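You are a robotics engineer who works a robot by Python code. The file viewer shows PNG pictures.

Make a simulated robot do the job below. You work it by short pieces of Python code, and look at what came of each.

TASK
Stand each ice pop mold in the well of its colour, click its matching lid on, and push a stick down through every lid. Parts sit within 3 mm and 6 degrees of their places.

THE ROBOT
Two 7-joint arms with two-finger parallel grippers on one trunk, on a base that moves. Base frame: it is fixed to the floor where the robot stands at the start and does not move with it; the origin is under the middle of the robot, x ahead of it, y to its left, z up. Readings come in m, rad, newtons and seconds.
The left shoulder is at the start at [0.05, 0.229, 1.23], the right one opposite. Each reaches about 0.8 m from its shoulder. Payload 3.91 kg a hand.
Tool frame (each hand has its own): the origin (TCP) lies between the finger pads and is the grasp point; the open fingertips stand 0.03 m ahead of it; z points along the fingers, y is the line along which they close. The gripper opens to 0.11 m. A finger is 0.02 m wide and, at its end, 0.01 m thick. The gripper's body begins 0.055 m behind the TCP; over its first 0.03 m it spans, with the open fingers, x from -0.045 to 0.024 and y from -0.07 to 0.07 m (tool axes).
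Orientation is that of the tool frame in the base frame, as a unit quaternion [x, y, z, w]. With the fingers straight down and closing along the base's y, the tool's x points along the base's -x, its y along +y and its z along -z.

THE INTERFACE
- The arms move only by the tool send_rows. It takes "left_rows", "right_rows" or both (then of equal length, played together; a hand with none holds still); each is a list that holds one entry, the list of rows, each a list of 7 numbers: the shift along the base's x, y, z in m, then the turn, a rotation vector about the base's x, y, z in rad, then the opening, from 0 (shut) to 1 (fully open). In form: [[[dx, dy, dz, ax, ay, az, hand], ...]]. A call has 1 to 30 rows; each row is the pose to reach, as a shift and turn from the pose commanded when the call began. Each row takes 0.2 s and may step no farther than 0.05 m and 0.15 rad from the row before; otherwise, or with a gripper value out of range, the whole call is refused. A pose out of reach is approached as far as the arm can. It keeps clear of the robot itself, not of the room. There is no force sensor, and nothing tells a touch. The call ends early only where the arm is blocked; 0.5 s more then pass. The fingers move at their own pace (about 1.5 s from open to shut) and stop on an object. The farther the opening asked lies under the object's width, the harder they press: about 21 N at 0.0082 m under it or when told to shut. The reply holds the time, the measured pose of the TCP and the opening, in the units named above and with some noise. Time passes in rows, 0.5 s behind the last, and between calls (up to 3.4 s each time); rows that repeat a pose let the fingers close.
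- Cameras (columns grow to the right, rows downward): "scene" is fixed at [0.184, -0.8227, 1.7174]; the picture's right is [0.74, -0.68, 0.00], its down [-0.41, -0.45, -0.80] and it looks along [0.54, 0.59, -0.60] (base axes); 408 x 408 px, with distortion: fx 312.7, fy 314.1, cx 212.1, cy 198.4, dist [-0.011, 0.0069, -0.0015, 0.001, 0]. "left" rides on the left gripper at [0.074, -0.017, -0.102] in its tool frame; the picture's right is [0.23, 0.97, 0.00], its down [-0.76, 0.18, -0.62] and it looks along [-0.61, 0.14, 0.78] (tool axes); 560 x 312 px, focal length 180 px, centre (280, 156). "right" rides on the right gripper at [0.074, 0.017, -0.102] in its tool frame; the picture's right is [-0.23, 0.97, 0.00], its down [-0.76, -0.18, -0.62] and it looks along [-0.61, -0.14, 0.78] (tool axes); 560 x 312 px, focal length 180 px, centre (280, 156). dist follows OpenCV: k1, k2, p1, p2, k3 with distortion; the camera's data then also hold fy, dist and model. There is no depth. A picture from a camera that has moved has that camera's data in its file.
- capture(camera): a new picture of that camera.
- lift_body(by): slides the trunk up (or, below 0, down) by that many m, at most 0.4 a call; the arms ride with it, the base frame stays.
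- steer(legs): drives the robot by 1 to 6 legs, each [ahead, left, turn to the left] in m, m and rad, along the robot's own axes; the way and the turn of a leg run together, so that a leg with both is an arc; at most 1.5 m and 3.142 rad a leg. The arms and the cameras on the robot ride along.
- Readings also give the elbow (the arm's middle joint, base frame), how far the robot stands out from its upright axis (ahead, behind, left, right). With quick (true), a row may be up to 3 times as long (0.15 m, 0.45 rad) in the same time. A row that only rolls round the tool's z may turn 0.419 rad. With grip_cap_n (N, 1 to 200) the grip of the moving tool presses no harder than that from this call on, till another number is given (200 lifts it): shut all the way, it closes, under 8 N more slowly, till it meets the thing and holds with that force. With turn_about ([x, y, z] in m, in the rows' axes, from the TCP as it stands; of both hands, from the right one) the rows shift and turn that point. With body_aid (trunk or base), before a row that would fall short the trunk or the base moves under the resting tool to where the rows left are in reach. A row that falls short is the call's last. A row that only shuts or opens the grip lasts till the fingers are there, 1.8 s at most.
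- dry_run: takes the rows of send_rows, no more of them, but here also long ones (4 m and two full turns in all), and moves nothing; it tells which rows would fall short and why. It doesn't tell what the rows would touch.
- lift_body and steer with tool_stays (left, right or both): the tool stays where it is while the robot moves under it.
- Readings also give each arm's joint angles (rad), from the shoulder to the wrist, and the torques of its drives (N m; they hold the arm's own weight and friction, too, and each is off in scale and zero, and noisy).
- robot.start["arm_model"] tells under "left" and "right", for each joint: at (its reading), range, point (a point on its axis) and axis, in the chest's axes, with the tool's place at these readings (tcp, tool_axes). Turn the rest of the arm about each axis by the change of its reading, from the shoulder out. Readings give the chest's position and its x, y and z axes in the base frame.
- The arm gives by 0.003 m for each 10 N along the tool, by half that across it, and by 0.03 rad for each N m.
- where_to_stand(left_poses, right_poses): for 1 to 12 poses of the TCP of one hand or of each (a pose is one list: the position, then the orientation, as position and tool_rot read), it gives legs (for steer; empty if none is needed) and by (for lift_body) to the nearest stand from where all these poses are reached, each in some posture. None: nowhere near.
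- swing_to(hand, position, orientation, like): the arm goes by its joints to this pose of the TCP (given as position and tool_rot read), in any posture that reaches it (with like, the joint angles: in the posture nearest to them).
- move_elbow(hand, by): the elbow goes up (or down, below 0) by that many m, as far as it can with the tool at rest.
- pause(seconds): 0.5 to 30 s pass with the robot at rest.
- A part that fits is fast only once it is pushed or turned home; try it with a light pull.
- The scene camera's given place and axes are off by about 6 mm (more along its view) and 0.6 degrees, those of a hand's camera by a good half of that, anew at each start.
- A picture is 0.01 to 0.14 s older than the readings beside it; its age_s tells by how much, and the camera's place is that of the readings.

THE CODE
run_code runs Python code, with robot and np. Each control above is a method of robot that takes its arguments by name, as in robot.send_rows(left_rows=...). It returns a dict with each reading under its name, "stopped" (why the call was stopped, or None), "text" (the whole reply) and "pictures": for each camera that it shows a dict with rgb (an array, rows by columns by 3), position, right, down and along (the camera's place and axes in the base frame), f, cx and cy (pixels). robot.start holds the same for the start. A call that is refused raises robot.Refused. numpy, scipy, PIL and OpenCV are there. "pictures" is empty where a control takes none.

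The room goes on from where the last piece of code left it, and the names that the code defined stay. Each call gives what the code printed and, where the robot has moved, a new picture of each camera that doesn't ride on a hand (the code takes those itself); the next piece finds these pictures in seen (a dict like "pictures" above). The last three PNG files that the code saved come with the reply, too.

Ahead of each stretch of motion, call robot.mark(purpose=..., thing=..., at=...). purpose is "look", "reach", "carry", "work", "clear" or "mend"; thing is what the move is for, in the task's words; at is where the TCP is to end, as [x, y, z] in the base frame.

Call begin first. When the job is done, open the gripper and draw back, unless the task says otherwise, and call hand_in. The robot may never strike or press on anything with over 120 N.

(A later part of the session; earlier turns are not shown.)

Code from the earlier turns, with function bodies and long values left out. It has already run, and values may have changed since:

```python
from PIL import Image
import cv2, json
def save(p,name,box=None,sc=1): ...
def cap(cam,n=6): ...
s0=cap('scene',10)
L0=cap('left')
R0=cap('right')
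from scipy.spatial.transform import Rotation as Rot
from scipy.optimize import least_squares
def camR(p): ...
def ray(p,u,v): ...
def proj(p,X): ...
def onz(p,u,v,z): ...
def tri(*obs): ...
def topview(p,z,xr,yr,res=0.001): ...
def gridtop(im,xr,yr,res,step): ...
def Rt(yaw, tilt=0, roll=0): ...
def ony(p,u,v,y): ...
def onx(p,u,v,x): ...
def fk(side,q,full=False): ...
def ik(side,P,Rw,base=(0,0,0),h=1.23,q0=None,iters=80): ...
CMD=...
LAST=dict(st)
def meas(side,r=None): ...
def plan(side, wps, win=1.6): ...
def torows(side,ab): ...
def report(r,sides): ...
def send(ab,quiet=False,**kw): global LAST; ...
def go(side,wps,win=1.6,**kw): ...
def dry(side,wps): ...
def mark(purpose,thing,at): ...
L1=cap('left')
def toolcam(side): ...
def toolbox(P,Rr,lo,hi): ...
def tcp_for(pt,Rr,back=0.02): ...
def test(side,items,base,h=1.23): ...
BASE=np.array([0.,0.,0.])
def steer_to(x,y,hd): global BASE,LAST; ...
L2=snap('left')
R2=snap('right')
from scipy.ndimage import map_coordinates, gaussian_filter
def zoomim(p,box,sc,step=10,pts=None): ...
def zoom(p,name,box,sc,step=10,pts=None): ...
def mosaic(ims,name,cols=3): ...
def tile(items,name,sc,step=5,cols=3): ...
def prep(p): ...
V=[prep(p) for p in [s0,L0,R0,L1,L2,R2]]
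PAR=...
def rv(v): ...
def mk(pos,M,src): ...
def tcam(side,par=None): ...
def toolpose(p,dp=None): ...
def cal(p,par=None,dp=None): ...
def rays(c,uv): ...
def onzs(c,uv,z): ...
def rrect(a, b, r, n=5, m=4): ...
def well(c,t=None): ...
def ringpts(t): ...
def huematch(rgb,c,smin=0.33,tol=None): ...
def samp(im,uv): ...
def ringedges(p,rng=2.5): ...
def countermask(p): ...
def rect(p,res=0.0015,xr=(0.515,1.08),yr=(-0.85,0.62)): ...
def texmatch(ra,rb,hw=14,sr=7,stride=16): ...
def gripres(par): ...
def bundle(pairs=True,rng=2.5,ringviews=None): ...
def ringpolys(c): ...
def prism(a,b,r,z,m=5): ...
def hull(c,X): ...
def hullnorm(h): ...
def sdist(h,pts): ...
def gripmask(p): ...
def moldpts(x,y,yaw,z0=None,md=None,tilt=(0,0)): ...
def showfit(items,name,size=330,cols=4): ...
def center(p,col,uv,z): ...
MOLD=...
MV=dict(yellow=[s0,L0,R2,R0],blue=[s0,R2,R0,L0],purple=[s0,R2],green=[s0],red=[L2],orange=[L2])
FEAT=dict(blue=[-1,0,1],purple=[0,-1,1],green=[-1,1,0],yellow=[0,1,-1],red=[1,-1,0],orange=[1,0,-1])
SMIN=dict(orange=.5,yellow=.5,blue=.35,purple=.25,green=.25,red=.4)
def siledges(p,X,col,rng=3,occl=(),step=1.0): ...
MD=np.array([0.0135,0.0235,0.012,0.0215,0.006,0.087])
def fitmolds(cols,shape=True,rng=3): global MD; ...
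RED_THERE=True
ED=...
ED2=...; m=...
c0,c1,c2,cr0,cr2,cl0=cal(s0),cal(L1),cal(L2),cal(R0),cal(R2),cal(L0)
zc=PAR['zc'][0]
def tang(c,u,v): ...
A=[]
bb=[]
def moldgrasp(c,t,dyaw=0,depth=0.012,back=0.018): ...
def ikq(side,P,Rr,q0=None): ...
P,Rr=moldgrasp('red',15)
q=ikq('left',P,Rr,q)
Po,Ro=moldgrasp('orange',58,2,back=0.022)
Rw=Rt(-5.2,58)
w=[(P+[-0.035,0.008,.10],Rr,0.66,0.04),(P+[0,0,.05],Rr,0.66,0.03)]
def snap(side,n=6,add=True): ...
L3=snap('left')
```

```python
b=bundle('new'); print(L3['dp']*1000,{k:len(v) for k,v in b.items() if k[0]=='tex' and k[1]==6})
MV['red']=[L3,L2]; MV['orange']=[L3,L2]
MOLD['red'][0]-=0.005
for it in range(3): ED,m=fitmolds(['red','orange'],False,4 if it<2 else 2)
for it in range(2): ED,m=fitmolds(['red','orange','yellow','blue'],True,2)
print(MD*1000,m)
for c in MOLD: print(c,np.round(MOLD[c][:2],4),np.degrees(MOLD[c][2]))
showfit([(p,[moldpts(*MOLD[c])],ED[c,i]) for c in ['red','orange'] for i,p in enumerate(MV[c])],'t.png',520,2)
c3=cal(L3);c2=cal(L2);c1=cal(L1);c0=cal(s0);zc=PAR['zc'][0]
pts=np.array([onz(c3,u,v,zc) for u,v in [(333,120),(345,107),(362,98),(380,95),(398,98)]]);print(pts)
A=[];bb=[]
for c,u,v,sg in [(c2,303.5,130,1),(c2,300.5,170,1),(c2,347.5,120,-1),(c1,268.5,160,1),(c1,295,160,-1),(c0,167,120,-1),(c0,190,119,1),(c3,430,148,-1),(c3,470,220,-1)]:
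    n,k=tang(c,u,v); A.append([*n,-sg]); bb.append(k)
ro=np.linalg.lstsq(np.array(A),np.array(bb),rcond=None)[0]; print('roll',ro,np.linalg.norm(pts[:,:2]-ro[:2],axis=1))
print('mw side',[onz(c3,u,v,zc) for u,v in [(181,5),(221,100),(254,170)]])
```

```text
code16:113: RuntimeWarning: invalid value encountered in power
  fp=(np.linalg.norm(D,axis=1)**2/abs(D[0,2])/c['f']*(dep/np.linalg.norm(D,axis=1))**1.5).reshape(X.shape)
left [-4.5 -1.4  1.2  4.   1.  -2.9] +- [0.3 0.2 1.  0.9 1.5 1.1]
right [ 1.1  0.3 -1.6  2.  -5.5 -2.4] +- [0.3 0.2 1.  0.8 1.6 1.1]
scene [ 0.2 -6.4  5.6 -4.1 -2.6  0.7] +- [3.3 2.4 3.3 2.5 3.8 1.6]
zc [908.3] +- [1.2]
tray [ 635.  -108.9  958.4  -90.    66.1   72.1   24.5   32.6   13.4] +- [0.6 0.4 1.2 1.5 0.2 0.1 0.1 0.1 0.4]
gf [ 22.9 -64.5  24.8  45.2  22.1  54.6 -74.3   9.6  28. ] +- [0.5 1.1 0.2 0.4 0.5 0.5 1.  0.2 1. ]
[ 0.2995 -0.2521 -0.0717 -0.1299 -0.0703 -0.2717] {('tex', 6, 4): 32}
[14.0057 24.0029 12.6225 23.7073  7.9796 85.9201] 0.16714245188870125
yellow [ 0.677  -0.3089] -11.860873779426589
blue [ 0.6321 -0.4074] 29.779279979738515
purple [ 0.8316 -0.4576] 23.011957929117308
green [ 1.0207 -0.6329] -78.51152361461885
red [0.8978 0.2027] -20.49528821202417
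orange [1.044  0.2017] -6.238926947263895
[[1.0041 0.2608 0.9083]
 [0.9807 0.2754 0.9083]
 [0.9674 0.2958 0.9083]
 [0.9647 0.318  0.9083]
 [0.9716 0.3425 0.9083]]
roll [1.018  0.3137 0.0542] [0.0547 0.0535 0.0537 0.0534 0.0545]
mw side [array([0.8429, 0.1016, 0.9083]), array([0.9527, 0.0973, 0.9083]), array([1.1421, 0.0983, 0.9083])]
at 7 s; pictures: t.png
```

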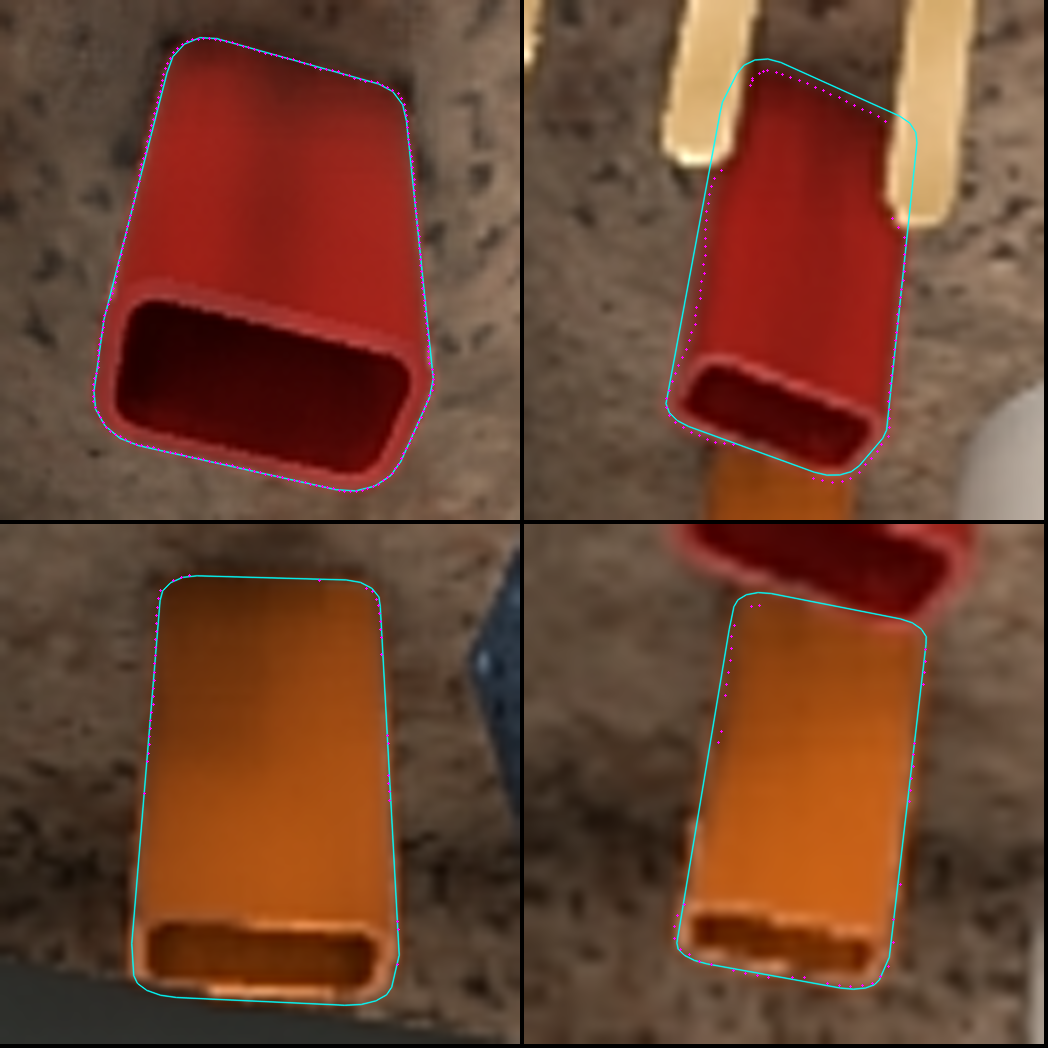

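```python
SMIN['orange']=0.68
MD=np.array([0.014,0.024,0.0137,0.0238,0.008,0.0855])
def errs(p):
    P,T=toolpose(p); return P-p['cmd'][0],(Rot.from_matrix(T)*p['cmd'][1].inv()).as_rotvec()
for p in [L2,L3,R2]: print(errs(p)[0]*1000,np.degrees(errs(p)[1]))
def resync(side,ps,gain=1.0,rot=True):
    e=np.mean([errs(p)[0] for p in ps],0)*gain; r_=np.mean([errs(p)[1] for p in ps],0)*gain*(1 if rot else 0)
    CMD[side][0]=CMD[side][0]+e; CMD[side][1]=Rot.from_rotvec(r_)*CMD[side][1]
    for p in V:
        if p.get('side')==side and 'cmd' in p: p['cmd']=[p['cmd'][0]+e,Rot.from_rotvec(r_)*p['cmd'][1],p['cmd'][2]]
resync('left',[L2,L3]); resync('right',[R2],rot=False)
MV['red']=[L3]
for it in range(2): ED,m=fitmolds(['red','orange'],False,2)
print(MOLD['red'],MOLD['orange'])
w0=well('blue'); xr=(0.56,0.71);yr=(-0.23,0.01)
cR=cal(R2); Image.fromarray(gridtop(topview(cR,PAR['tray'][2],xr,yr,.0002),xr,yr,.0002,.02)).save('t.png')
P,Rr=moldgrasp('red',15,dyaw=1.5)
go('left',[(P,Rr,0.6,0.018)],quiet=True)
r=send({'left':[(P,Rr,0.0)]})
L4=snap('left',add=False); zoom(L4,'l.png',(180,0,400,200),5,20,[hull(cal(L4),moldpts(*MOLD['red']))])
```

```text
[ 1.6046 -0.3096 -0.9783] [-0.3039  0.0782  0.0718]
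[ 2.0563 -0.9189 -1.7488] [-0.1935  0.017   0.0833]
[ 1.418   0.2542 -0.6117] [ 0.0507 -0.0102 -0.0545]
[np.float64(0.8983496099399287), np.float64(0.20253671685945976), np.float64(-0.3616373052810484)] [np.float64(1.0451826420941148), np.float64(0.20164880715138794), np.float64(-0.10740974131291067)]
left t 9.7 pos [0.8933 0.2039 0.9992] err mm [-0.7 -0.2 -0. ] rot err deg [-0.12 -0.02 -0.19] grip 0.0476 q [1.508, 0.852, -1.611, 1.19, -1.62, 1.215, -2.964] elbow [0.5769, 0.3491, 1.2117]
at 10 s; pictures: scene, t.png, l.png
```

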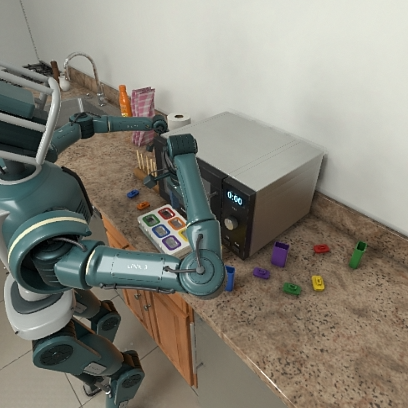

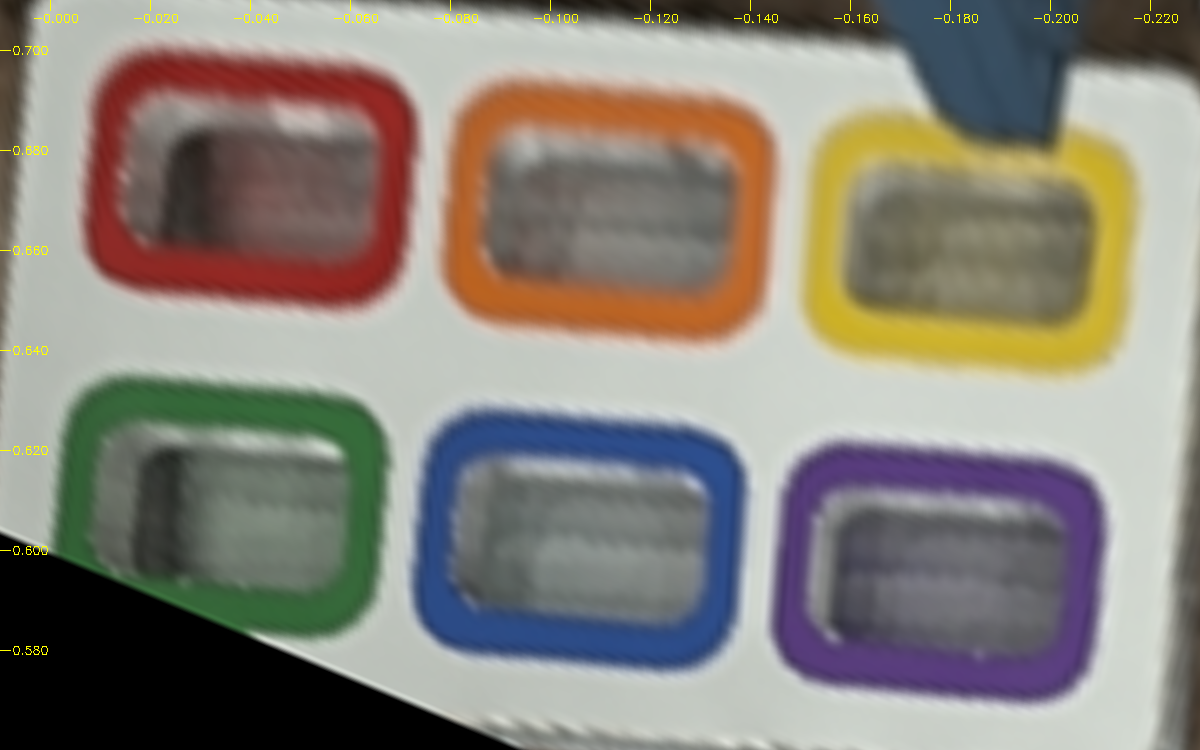

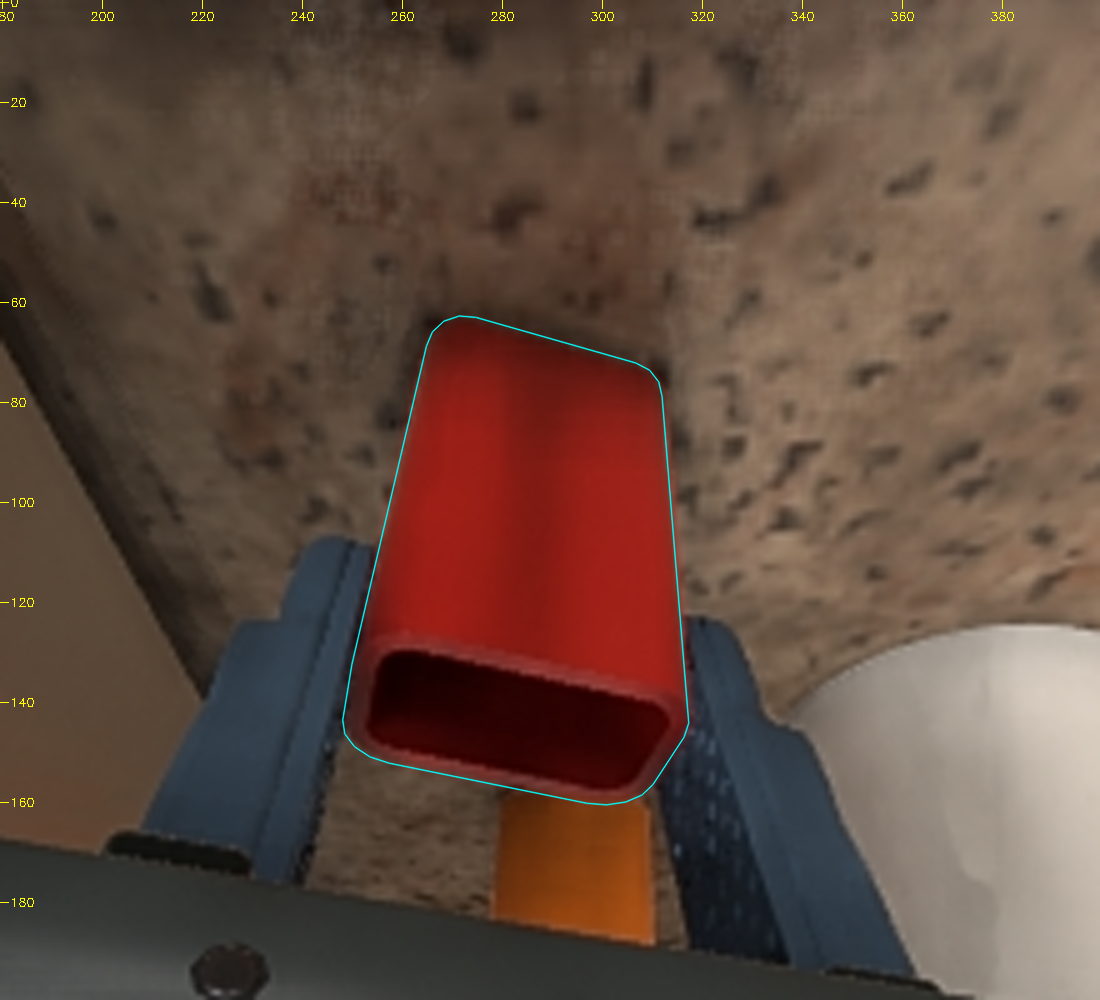

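```python
def fitpose(views,shape,col,P,Rm,sig,rng=3,occl=(),n=3):
    # 6-dof silhouette fit with prior sig (xyz, rot in the part's own axes)
    x=np.zeros(6); C=[cal(p) for p in views]; sig=np.array(sig,float)
    X=lambda x: shape@(Rm@rv(x[3:])).T+P+Rm@x[:3]
    for it in range(n):
        ED=[siledges(p,X(x),col,rng if it<n-1 else 2,occl) for p in views]
        def f(x): return np.concatenate([x/sig*0.35]+[sdist(hull(c,X(x)),e)*0.5 for c,e in zip(C,ED) if len(e)])
        def rho(z):
            o=np.vstack([np.log1p(z/0.04)*0.04,1/(1+z/0.04),-1/0.04/(1+z/0.04)**2]); o[0,:6]=z[:6];o[1,:6]=1;o[2,:6]=0; return o
        r=least_squares(f,x,loss=rho,x_scale=[.001]*3+[.02]*3); x=r.x
    print('  fit d(mm)',np.round(x[:3]*1000,2),'deg',np.round(np.degrees(x[3:]),2),'n',[len(e) for e in ED],'med px',round(float(np.median(np.abs(r.fun[6:]))*2),2) if len(r.fun)>6 else None)
    return P+Rm@x[:3],Rm@rv(x[3:]),ED,X(x)
def moldshape(): return moldpts(0,0,0,0)
def inhand(p,P,Rm):
    Pt,T=toolpose(p); return T.T@(P-Pt),T.T@Rm
def held(p,H):
    Pt,T=toolpose(p); return Pt+T@H[0],T@H[1]
def toolfor(H,P,Rm):
    T=Rm@H[1].T; return P-T@H[0],Rot.from_matrix(T)
x,y,yaw=MOLD['red']
Pm,Rm,ED,X=fitpose([L4],moldshape(),'red',np.array([x,y,PAR['zc'][0]]),rv([0,0,yaw]),[.002,.002,.0003,.005,.005,.05])
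H=inhand(L4,Pm,Rm); print(H)
def trayR(): return rv([0,0,PAR['tray'][3]])
Ph,Rh=toolfor(H,well('red')+[0,0,0.012],trayR()); print(Ph)
P=CMD['left'][0]
w=[(P+[0,0,0.05],None,None,0.03),(P+[-0.015,0,0.155],Rt(-14,15),None,0.045),([0.69,0.18,1.155],Rh,None,0.045),(Ph+[0,0.02,0.035],Rh,None,0.045),(Ph,Rh,None,0.02)]
dry('left',w)
mark('carry','red mold',Ph-[0,0,0.057])
go('left',w); RED_THERE=False
L5=snap('left'); R5=snap('right',add=False); s5=cap('scene'); s5['side']='scene'
Pm,Rm=held(L5,H); X=moldshape()@Rm.T+Pm
zoom(L5,'l.png',(120,0,420,200),4.4,20,[hull(cal(L5),X)]+ringpolys(cal(L5)))
zoom(R5,'r.png',(380,0,560,140),6,20,[hull(cal(R5),X)]+ringpolys(cal(R5)))
```

```text
fit d(mm) [ 0.83  0.42 -0.27] deg [-0.01 -0.67  0.46] n [167] med px 0.17
(array([0.0182, 0.0003, 0.0894]), array([[-0.9686, -0.0144, -0.2482],
       [-0.0145,  0.9999, -0.0018],
       [ 0.2482,  0.0018, -0.9687]]))
[ 0.6698 -0.0398  1.0615]
17 every row is in reach
left t 13.7 pos [ 0.6703 -0.0394  1.0615] err mm [0.5 0.4 0. ] rot err deg [-0.04  0.12  0.03] grip 0.0476 q [1.705, 0.55, -1.655, 2.005, -1.721, 1.503, -1.585] elbow [0.615, 0.2676, 1.2616]
at 14 s; pictures: scene, l.png, r.png
```

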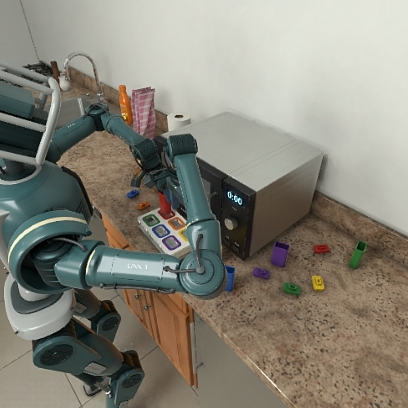

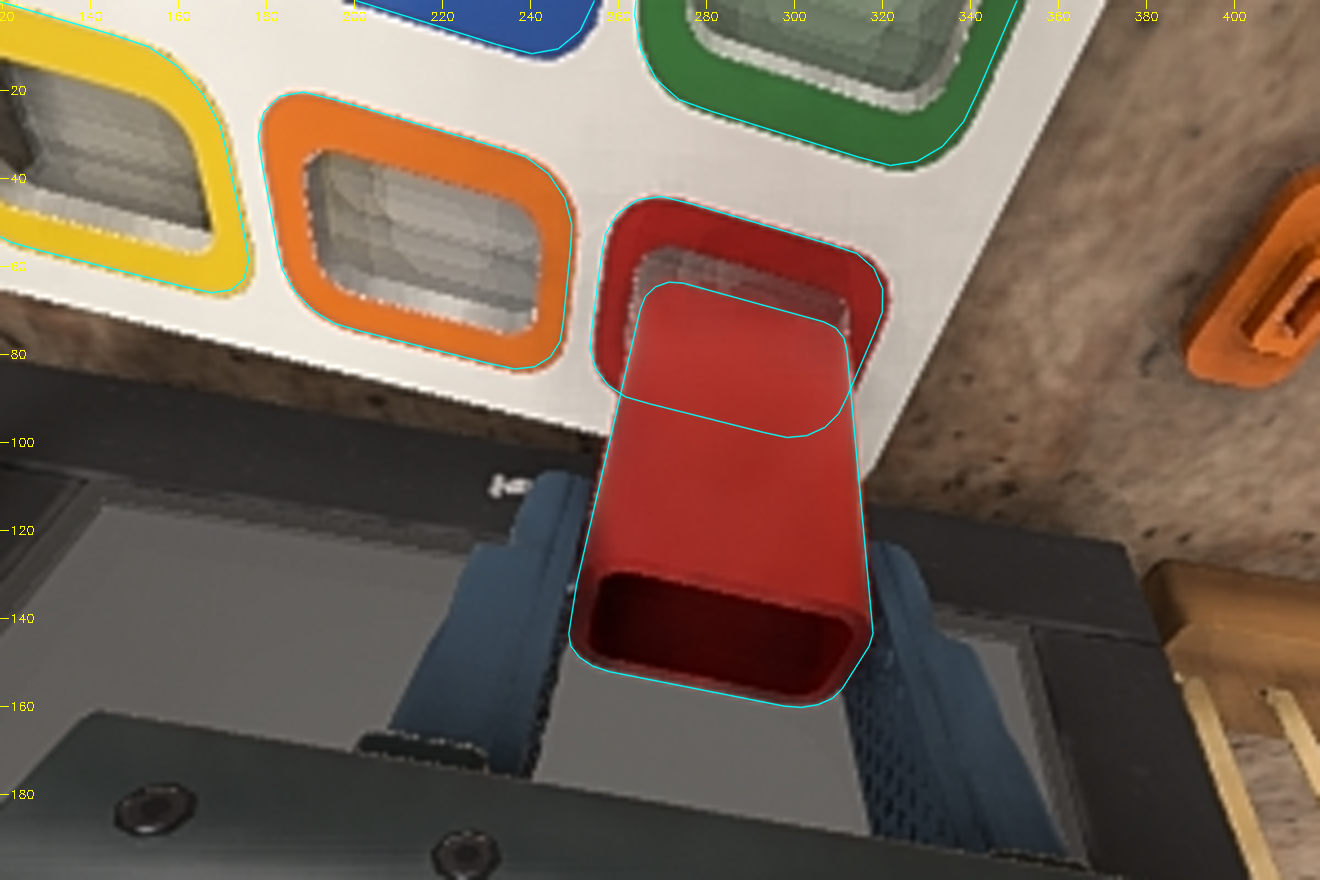

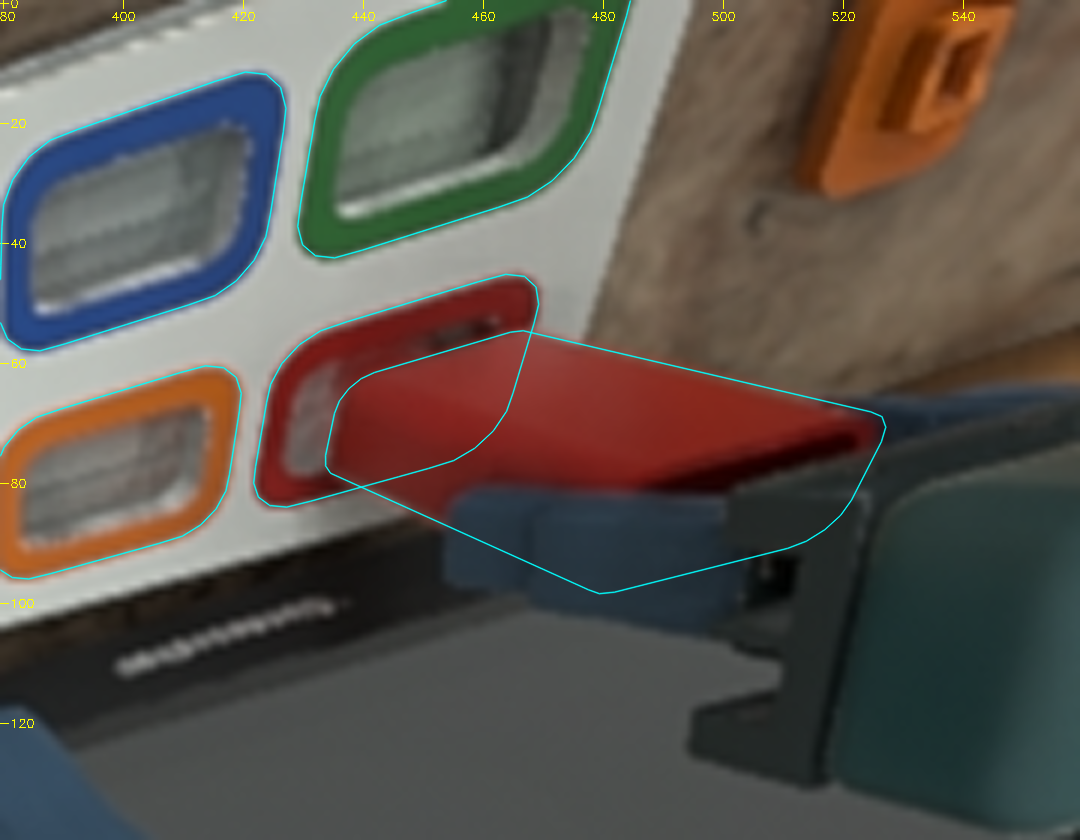

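```python
import warnings; warnings.filterwarnings('ignore')
b=bundle('new'); print(L5['dp']*1000)
Pm,Rm=held(L5,H); print('mold bottom - well (mm)',(Pm-well('red'))*1000,np.degrees(Rot.from_matrix(Rm@trayR().T).as_rotvec()))
def corrected(p,H,P,Rm):
    # command that puts the held part at P,Rm, allowing for the error seen in picture p
    Pt,Rt_=toolfor(H,P,Rm); e,r_=errs(p); return Pt-e,Rot.from_rotvec(-r_)*Rt_
zc=PAR['zc'][0]; W=well('red')
P1,R1=corrected(L5,H,W+[0,0,0.004],trayR()); P2,_=corrected(L5,H,[W[0],W[1],zc+0.004],trayR())
print(P1-CMD['left'][0],P2)
go('left',[(P1,R1,None,0.008),(P1-[0,0,0.012],R1,None,0.008),(P2,R1,None,0.015)],win=1.0)
L6=snap('left',add=False); R6=snap('right',add=False)
Pm,Rm=held(L6,H); X=moldshape()@Rm.T+Pm; print(Pm)
zoom(L6,'l.png',(120,0,420,200),4.4,20,[hull(cal(L6),X)]+ringpolys(cal(L6)))
zoom(R6,'r.png',(380,0,560,140),6,20,[hull(cal(R6),X)]+ringpolys(cal(R6)))
```

```text
left [-4.5 -1.5  1.1  3.6  1.1 -3.5] +- [0.3 0.2 1.  0.8 1.3 1. ]
right [ 1.2  0.4 -1.8  1.9 -6.  -2.9] +- [0.3 0.2 1.  0.8 1.5 1.1]
scene [ 0.2 -6.2  5.8 -4.2 -3.2  1.2] +- [3.2 2.3 3.2 2.5 3.8 1.5]
zc [908.6] +- [1.2]
tray [ 635.  -108.4  958.8  -89.2   66.    72.    24.7   32.7   13.6] +- [0.5 0.3 1.1 1.3 0.2 0.1 0.1 0.1 0.3]
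gf [ 22.7 -64.5  24.9  45.5  21.9  54.8 -74.3   9.6  27.8] +- [0.4 1.1 0.2 0.4 0.5 0.5 1.1 0.2 1. ]
[-0.1443 -0.8004 -0.4572  0.2591  0.0739  0.0172]
mold bottom - well (mm) [ 0.3153  0.7549 10.68  ] [-0.0206  0.212  -0.0177]
[-0.0007 -0.0008 -0.0067] [ 0.6691 -0.0406  1.0046]
left t 15.4 pos [ 0.6687 -0.0404  1.0114] err mm [-0.4  0.2  6.8] rot err deg [ 0.04 -0.25 -0.08] grip 0.0476 q [1.614, 0.534, -1.724, 2.004, -1.852, 1.436, -1.546] elbow [0.6187, 0.2617, 1.2371]
[ 0.674  -0.0397  0.9202]
at 15 s; pictures: scene, l.png, r.png
```

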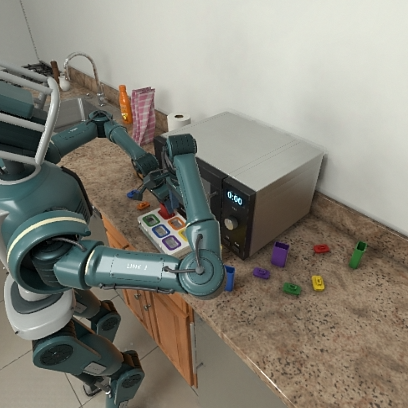

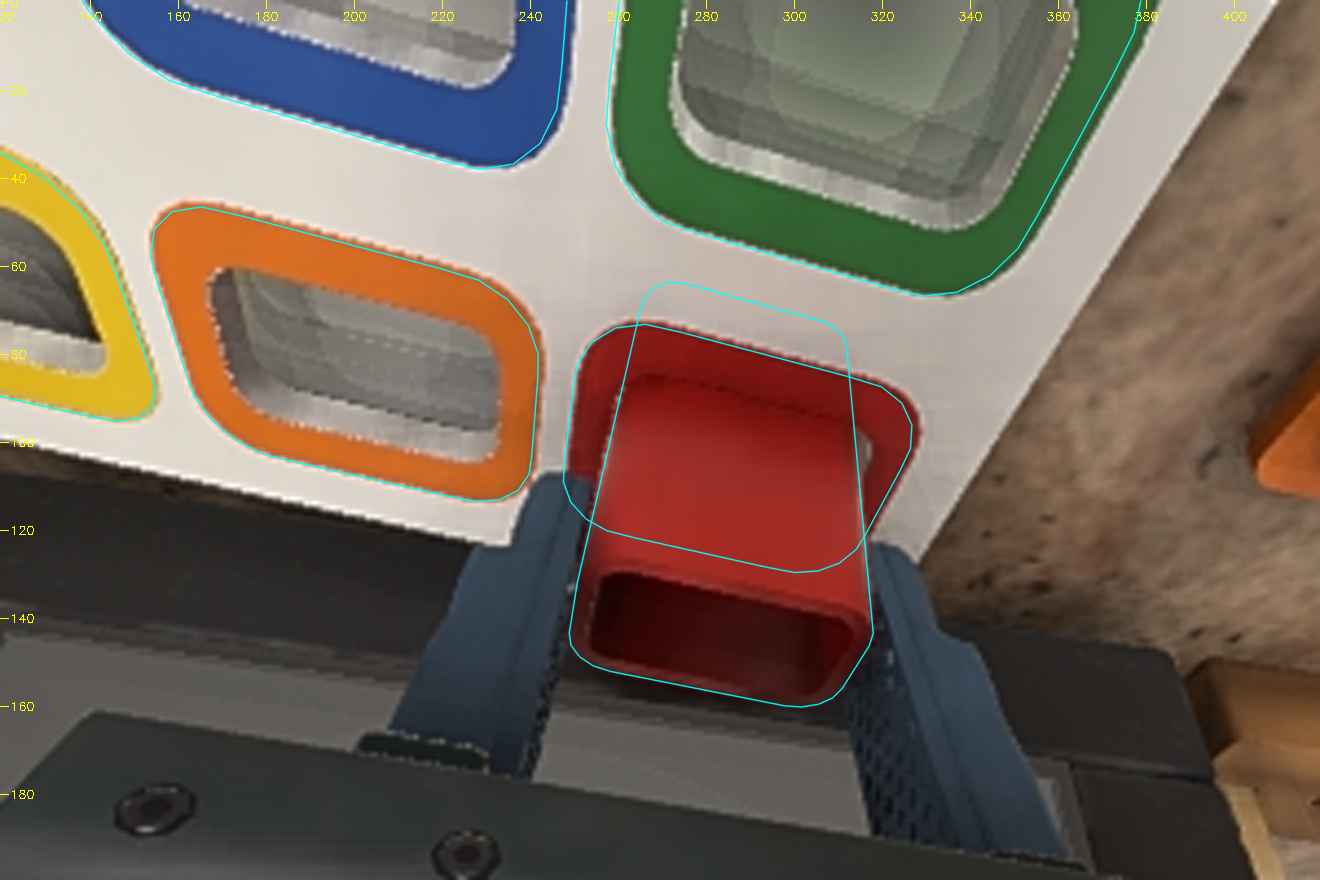

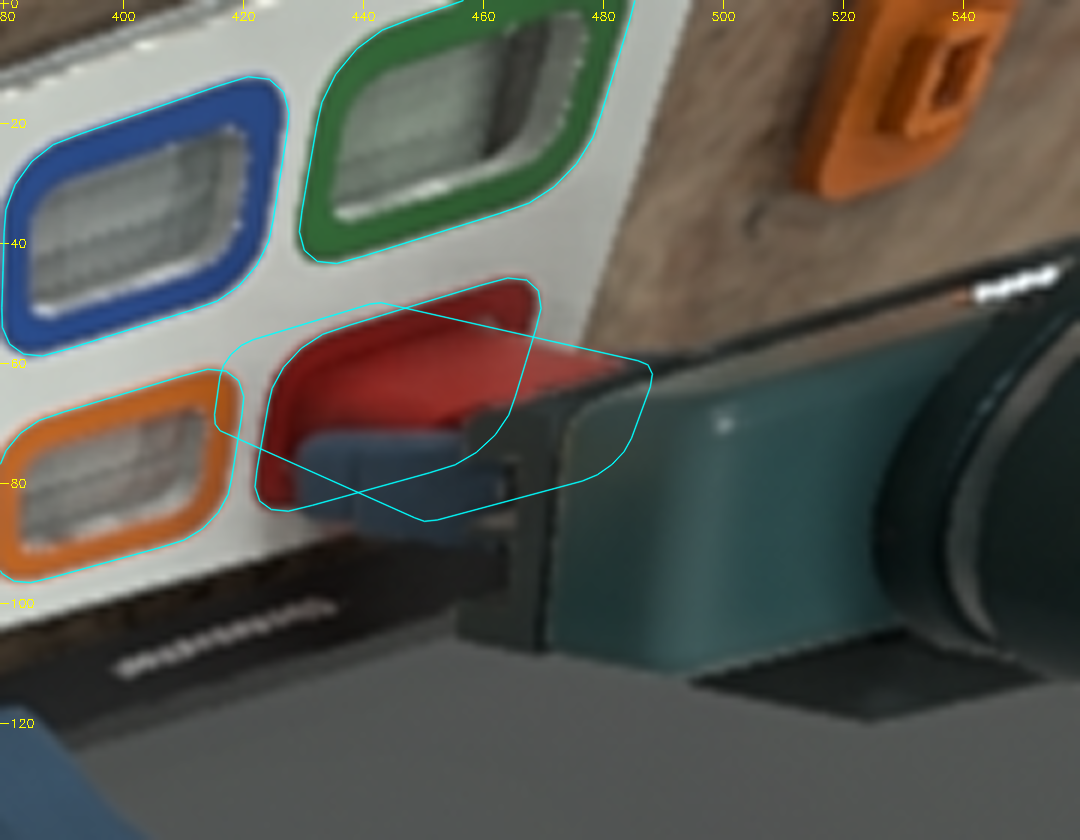

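```python
def trayrect(a,b,r,z):
    t=PAR['tray']; return prism(a,b,r,0)@trayR().T+[t[0],t[1],z]
def ov(p): 
    c=cal(p); return [proj(c,trayrect(.069,.116,.008,PAR['tray'][2])),proj(c,trayrect(.069,.116,.008,zc)),proj(c,trayrect(.069,.116,.008,zc+.012))]
tile([(L0,(85,88,155,138)),(L0,(85,88,155,138),ov(L0)),(s0,(150,230,220,280)),(s0,(150,230,220,280),ov(s0)),(L1,(140,0,210,50)),(R0,(275,130,345,180),ov(R0))],'t.png',8,10,2)
zoom(L6,'l.png',(60,0,390,120),4,20)
```

```text
at 15 s; pictures: t.png, l.png
```

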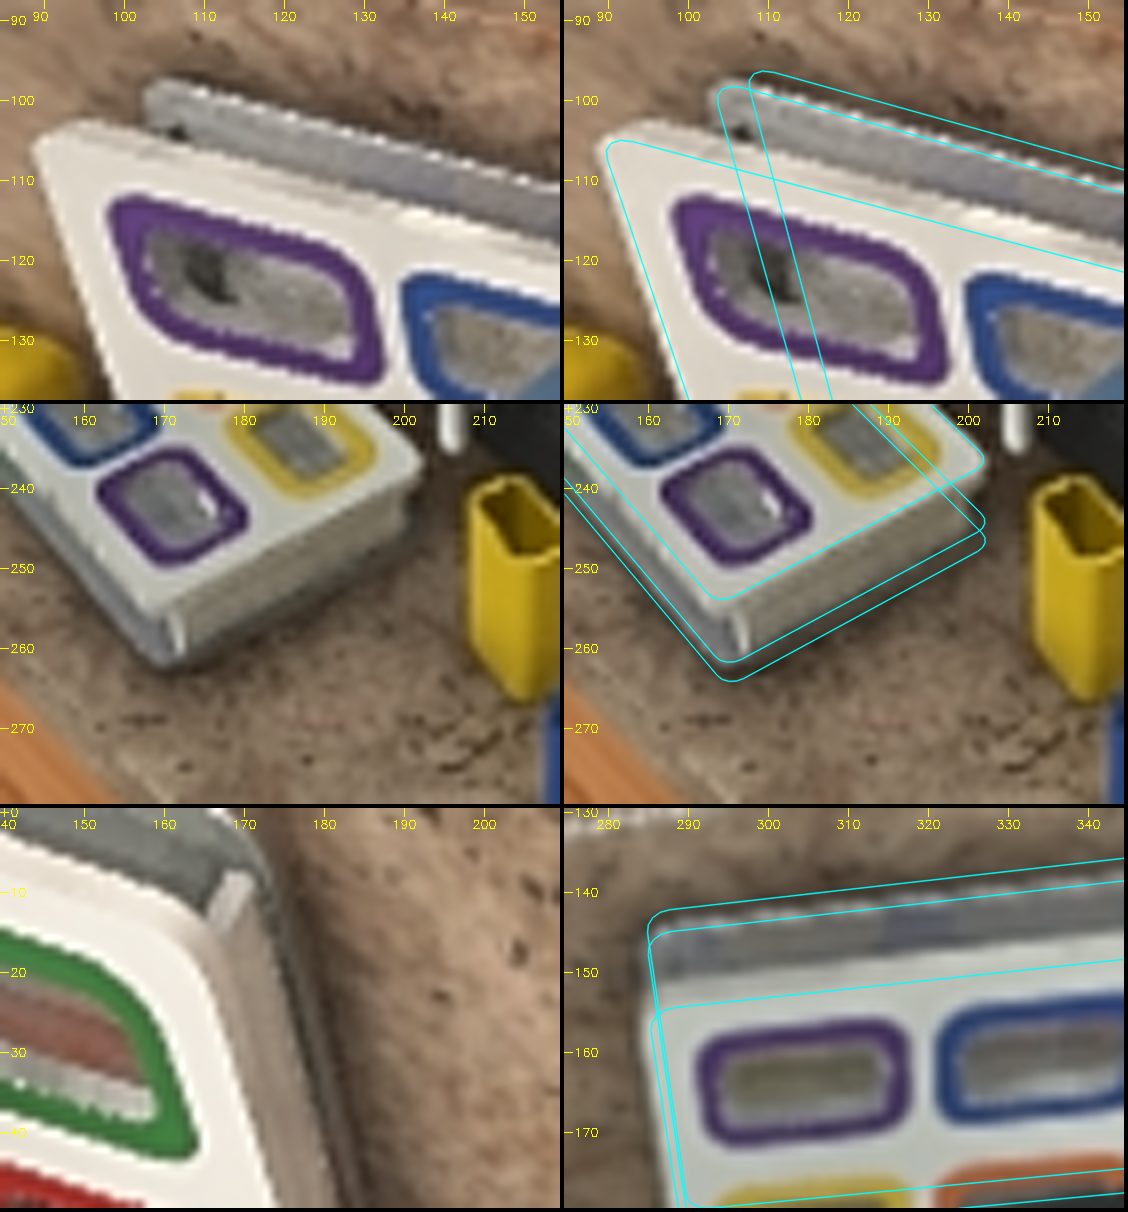

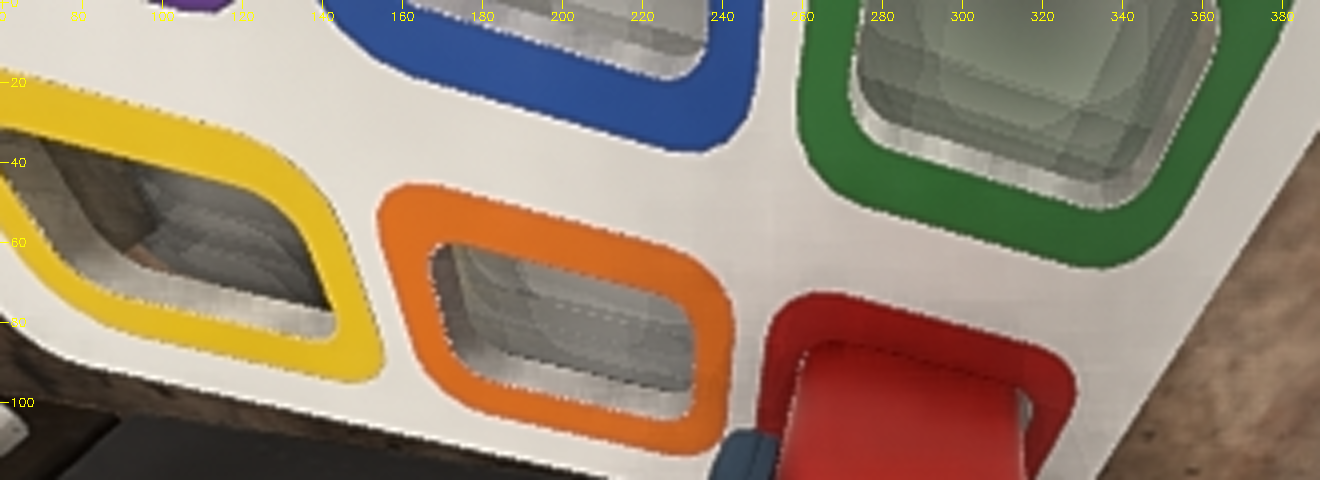

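```python
ZF=zc+0.012
Po,Ro=moldgrasp('orange',60,3.7,back=0.023); print(Po)
x,y,yaw=MOLD['orange']; Ho=(Ro.inv().apply(np.array([x,y,zc])-Po),Ro.inv().as_matrix()@rv([0,0,yaw]))
Ph,Rh=toolfor(Ho,well('orange')+[0,0,0.012],trayR()); print(Ph)
P=CMD['left'][0]
w=[(P+[0,0,0.06],None,0.58,0.03),([0.675,0.16,1.11],Rt(-3,40),0.56,0.045),([0.80,0.205,1.11],Ro,None,0.045),([0.98,0.203,1.09],Ro,None,0.04),(Po+[-0.033,0.001,0.025],Ro,None,0.025)]
w2=[(Po,Ro,None),(Po+[-0.02,0,0.06],None,None),(Po+[-0.06,0,0.145],None,None),([0.68,0.19,1.14],Rh,None),(Ph+[0,0.03,0.045],Rh,None),(Ph,Rh,None),(Ph-[0,0,0.05],Rh,None)]
ab=[(np.array(a[0]),a[1] if a[1] is not None else (Ro if i>0 else CMD['left'][1]),0.5) for i,a in enumerate(w+w2)]
print(robot.dry_run(left_rows=torows('left',ab))['text'])
q=None
for a in ab: q=ikq('left',a[0],a[1],q)
```

```text
[1.0253 0.2025 0.9936]
[ 0.648  -0.1109  1.0558]
left hand would fall short: row 9, 10, 11, 12 (row 9: joint 4 at its end (1 is at the shoulder); short by 0.033 m and 0.0 rad; another posture of the arm reaches the last pose; with body_aid the robot looks for a place from which the rows are in reach)
   ik 0.0001 [ 1.7   0.54 -1.65  2.   -1.73  1.51 -1.58] [0.617 0.263 1.264]
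   ik 0.0058 [ 1.83  1.35 -1.72  2.47 -2.11  1.37 -1.85] [0.455 0.448 1.248]
   ik 0.0 [ 1.69  1.37 -1.79  2.18 -2.61  0.98 -1.82] [0.454 0.45  1.235]
   ik 0.0001 [ 1.64  0.91 -1.83  1.38 -2.41  0.63 -2.01] [0.563 0.365 1.239]
   ik 0.0 [ 1.48  0.84 -1.82  1.24 -2.58  0.52 -1.87] [0.576 0.347 1.205]
   ik 0.0001 [ 1.44  0.7  -1.85  0.98 -2.5   0.39 -1.92] [0.597 0.31  1.191]
   ik 0.0001 [ 1.58  0.82 -1.87  1.2  -2.43  0.52 -1.98] [0.581 0.34  1.226]
   ik 0.0001 [ 1.78  0.96 -1.87  1.47 -2.31  0.71 -2.07] [0.552 0.375 1.264]
   ik 0.041 [ 1.92  1.51 -1.85  2.47 -2.45  1.18 -1.85] [0.413 0.465 1.237]
   ik 0.0 [ 1.7   0.25 -1.8   2.27 -2.48  1.92 -1.05] [0.632 0.175 1.265]
   ik 0.0001 [ 1.62  0.14 -1.89  2.14 -2.57  1.9  -1.  ] [0.632 0.14  1.237]
   ik 0.0001 [ 1.53  0.11 -2.    2.08 -2.67  1.86 -0.94] [0.631 0.132 1.209]
at 15 s; pictures: scene
```

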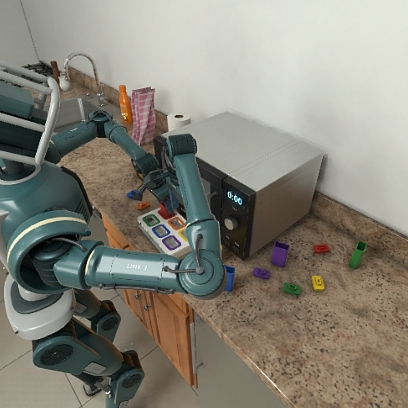

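```python
P=CMD['left'][0]+[0,0,0.006]; Rc=CMD['left'][1]
w=[(P+[0,0,0.06],Rc,0.57,0.03),([0.69,0.15,1.11],Rt(-3,24),0.56,0.045),([0.80,0.205,1.115],Rt(-2.5,50),None,0.045),([0.98,0.203,1.095],Ro,None,0.04),(Po+[-0.033,0.001,0.025],Ro,None,0.025)]
w2=[(Po,Ro,None),(Po+[-0.02,0,0.06],Ro,None),(Po+[-0.06,0,0.148],Ro,None),([0.80,0.195,1.145],Rt(-2,50),None),([0.69,0.16,1.14],Rt(-2,28),None),([0.665,0.0,1.13],Rt(-2,45),None),(Ph+[0,0.01,0.055],Rh,None),(Ph,Rh,None),(Ph-[0,0,0.05],Rh,None)]
print(robot.dry_run(left_rows=torows('left',[(np.array(a[0]),a[1],0.5) for a in w+w2]))['text'])
mark('clear','red mold',P+[0,0,0.06])
send({'left':[(P,Rc,0.0),(P,Rc,0.57)]},quiet=True)
ab=plan('left',w)
send({'left':ab[:3]},quiet=True) if False else None
mark('reach','orange mold',Po)
send({'left':ab})
L7=snap('left')
zoom(L7,'l.png',(0,0,560,312),2.4,20,[hull(cal(L7),moldpts(*MOLD['orange']))])
```

```text
every row is in reach
left t 20.2 pos [0.9925 0.2031 1.0185] err mm [ 0.2 -0.4 -0.1] rot err deg [-0.1   0.26 -0.12] grip 0.0626 q [1.433, 0.853, -1.716, 1.244, -2.553, 0.543, -1.958] elbow [0.5742, 0.3511, 1.1943]
at 20 s; pictures: scene, l.png
```

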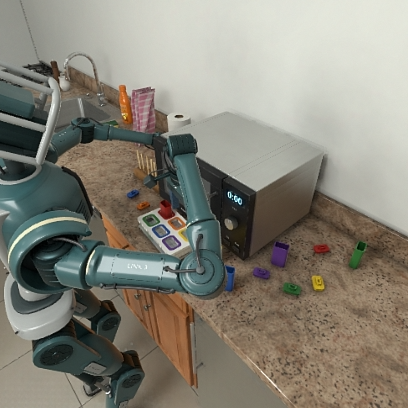

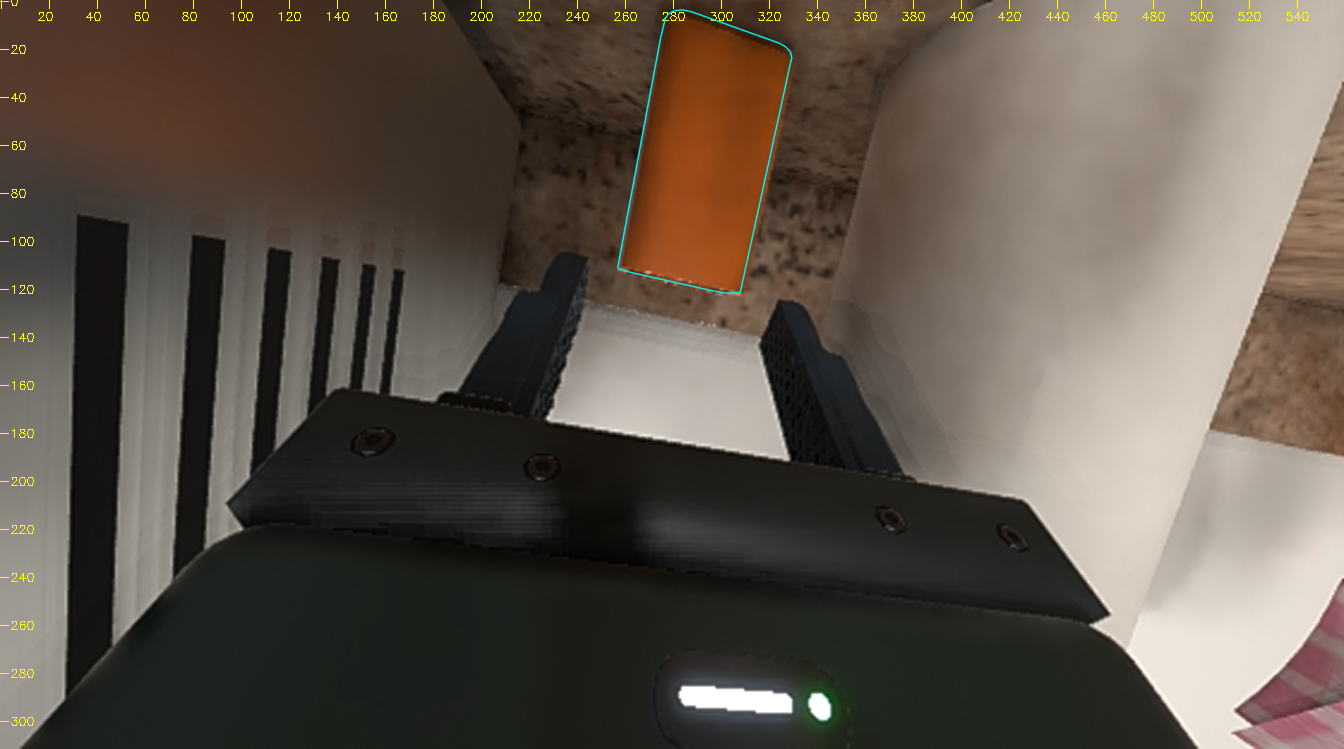

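```python
x,y,yaw=MOLD['orange']
Pm,Rm,ED,X=fitpose([L7,L3],moldshape(),'orange',np.array([x,y,zc]),rv([0,0,yaw]),[.004,.004,.0003,.002,.002,.05])
MOLD['orange']=[Pm[0],Pm[1],Rot.from_matrix(Rm).as_rotvec()[2]]; print(MOLD['orange'])
Po,Ro=moldgrasp('orange',60,3.5,back=0.023); print(Po)
cor=Po+Ro.apply([-.022,.055,-.055]); print('roll clearance',np.linalg.norm(cor[:2]-ro[:2])-ro[2])
go('left',[(Po,Ro,0.55,0.015)],quiet=True)
r=send({'left':[(Po,Ro,0.0)]})
L8=snap('left',add=False)
Pm,Rm,ED,X=fitpose([L8],moldshape(),'orange',Pm,Rm,[.002,.002,.0003,.005,.005,.05])
H=inhand(L8,Pm,Rm); print(H)
zoom(L8,'l.png',(160,0,460,200),4,20,[hull(cal(L8),X)])
```

```text
fit d(mm) [0.21 1.49 0.71] deg [-0.07  0.02  1.3 ] n [306, 105] med px 0.35
[np.float64(1.045550419625702), np.float64(0.20311136554416723), np.float64(-0.08474886901539624)]
[1.0256 0.2036 0.9936]
roll clearance 0.006733876464621112
left t 22.6 pos [1.0253 0.2027 0.9939] err mm [-0.3 -0.9  0.3] rot err deg [0.08 0.1  0.08] grip 0.0486 q [1.389, 0.716, -1.726, 0.995, -2.508, 0.452, -1.993] elbow [0.5935, 0.3139, 1.1786]
  fit d(mm) [0.29 1.2  0.7 ] deg [-0.14  0.25 -3.88] n [274] med px 0.22
(array([0.0628, 0.0011, 0.0598]), array([[-0.4941, -0.0618, -0.8672],
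       [-0.1304,  0.9915,  0.0037],
       [ 0.8596,  0.1149, -0.4979]]))
at 23 s; pictures: scene, l.png
```

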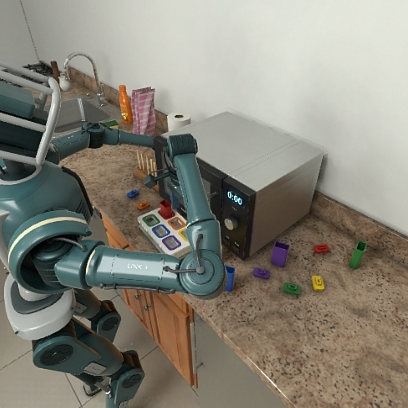

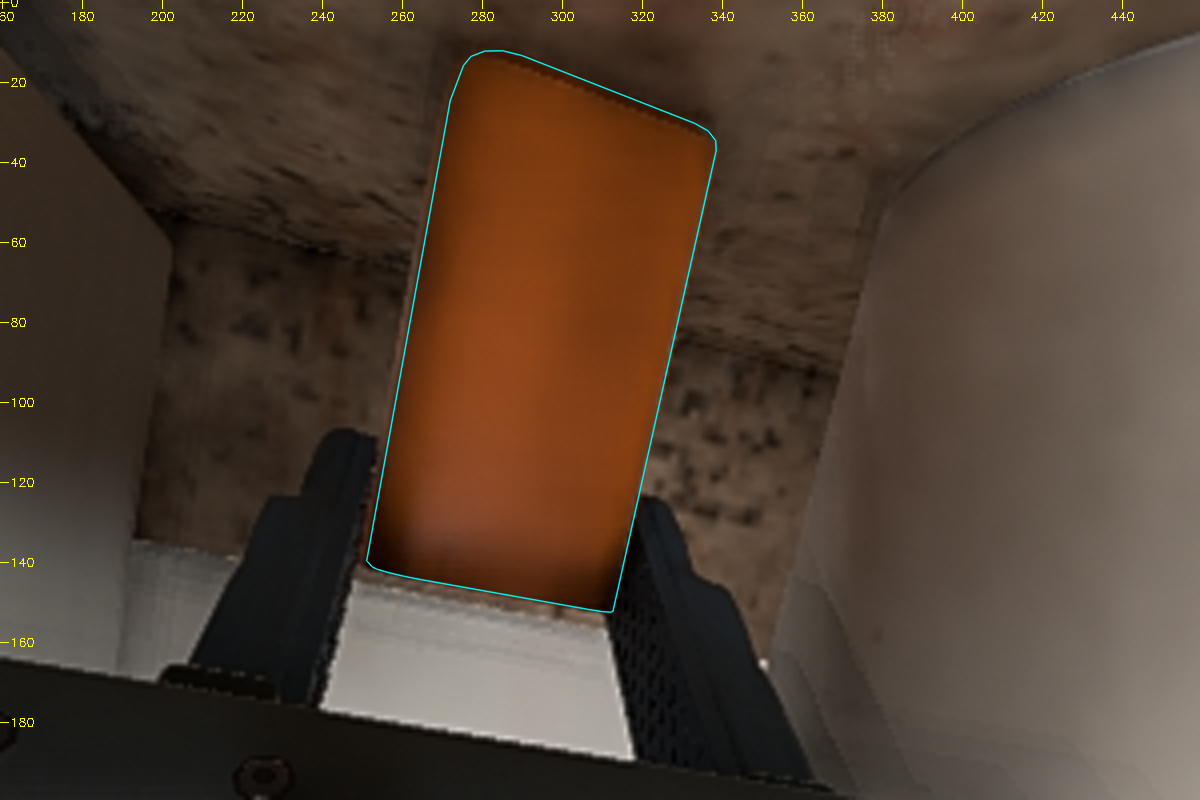

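```python
x,y,yaw=MOLD['orange']; H=inhand(L8,np.array([x,y,zc]),rv([0,0,np.radians(-6.4)]))
Ph,Rh=toolfor(H,well('orange')+[0,0,0.014],trayR())
w=[(Po+[-0.004,0,0.02],Ro,None,0.025),(Po+[-0.025,-0.003,0.07],Ro,None,0.04),(Po+[-0.06,-0.003,0.15],Ro,None,0.045),([0.80,0.195,1.148],Rt(-2,50),None,0.045),([0.69,0.16,1.14],Rt(-2,28),None,0.045),([0.665,0.0,1.13],Rt(-2,45),None,0.045),(Ph+[0,0.005,0.06],Rh,None,0.045),(Ph,Rh,None,0.025)]
dry('left',w)
mark('carry','orange mold',Ph-[0,0,0.052])
go('left',w)
L9=snap('left',add=False); R9=snap('right',add=False); s9=cap('scene'); s9['side']='scene'
Pm,Rm=held(L9,H); X=moldshape()@Rm.T+Pm
zoom(L9,'l.png',(120,0,420,200),4.4,20,[hull(cal(L9),X)]+ringpolys(cal(L9)))
zoom(R9,'r.png',(330,0,560,140),5.5,20,[hull(cal(R9),X)]+ringpolys(cal(R9)))
```

```text
21 every row is in reach
left t 27.3 pos [ 0.6465 -0.1111  1.0578] err mm [-1.6  0.2 -0.7] rot err deg [-0.02 -0.15 -0.05] grip 0.0486 q [1.881, 0.016, -2.063, 2.131, -2.334, 1.726, -0.763] elbow [0.6163, 0.1045, 1.3158]
at 27 s; pictures: scene, l.png, r.png
```

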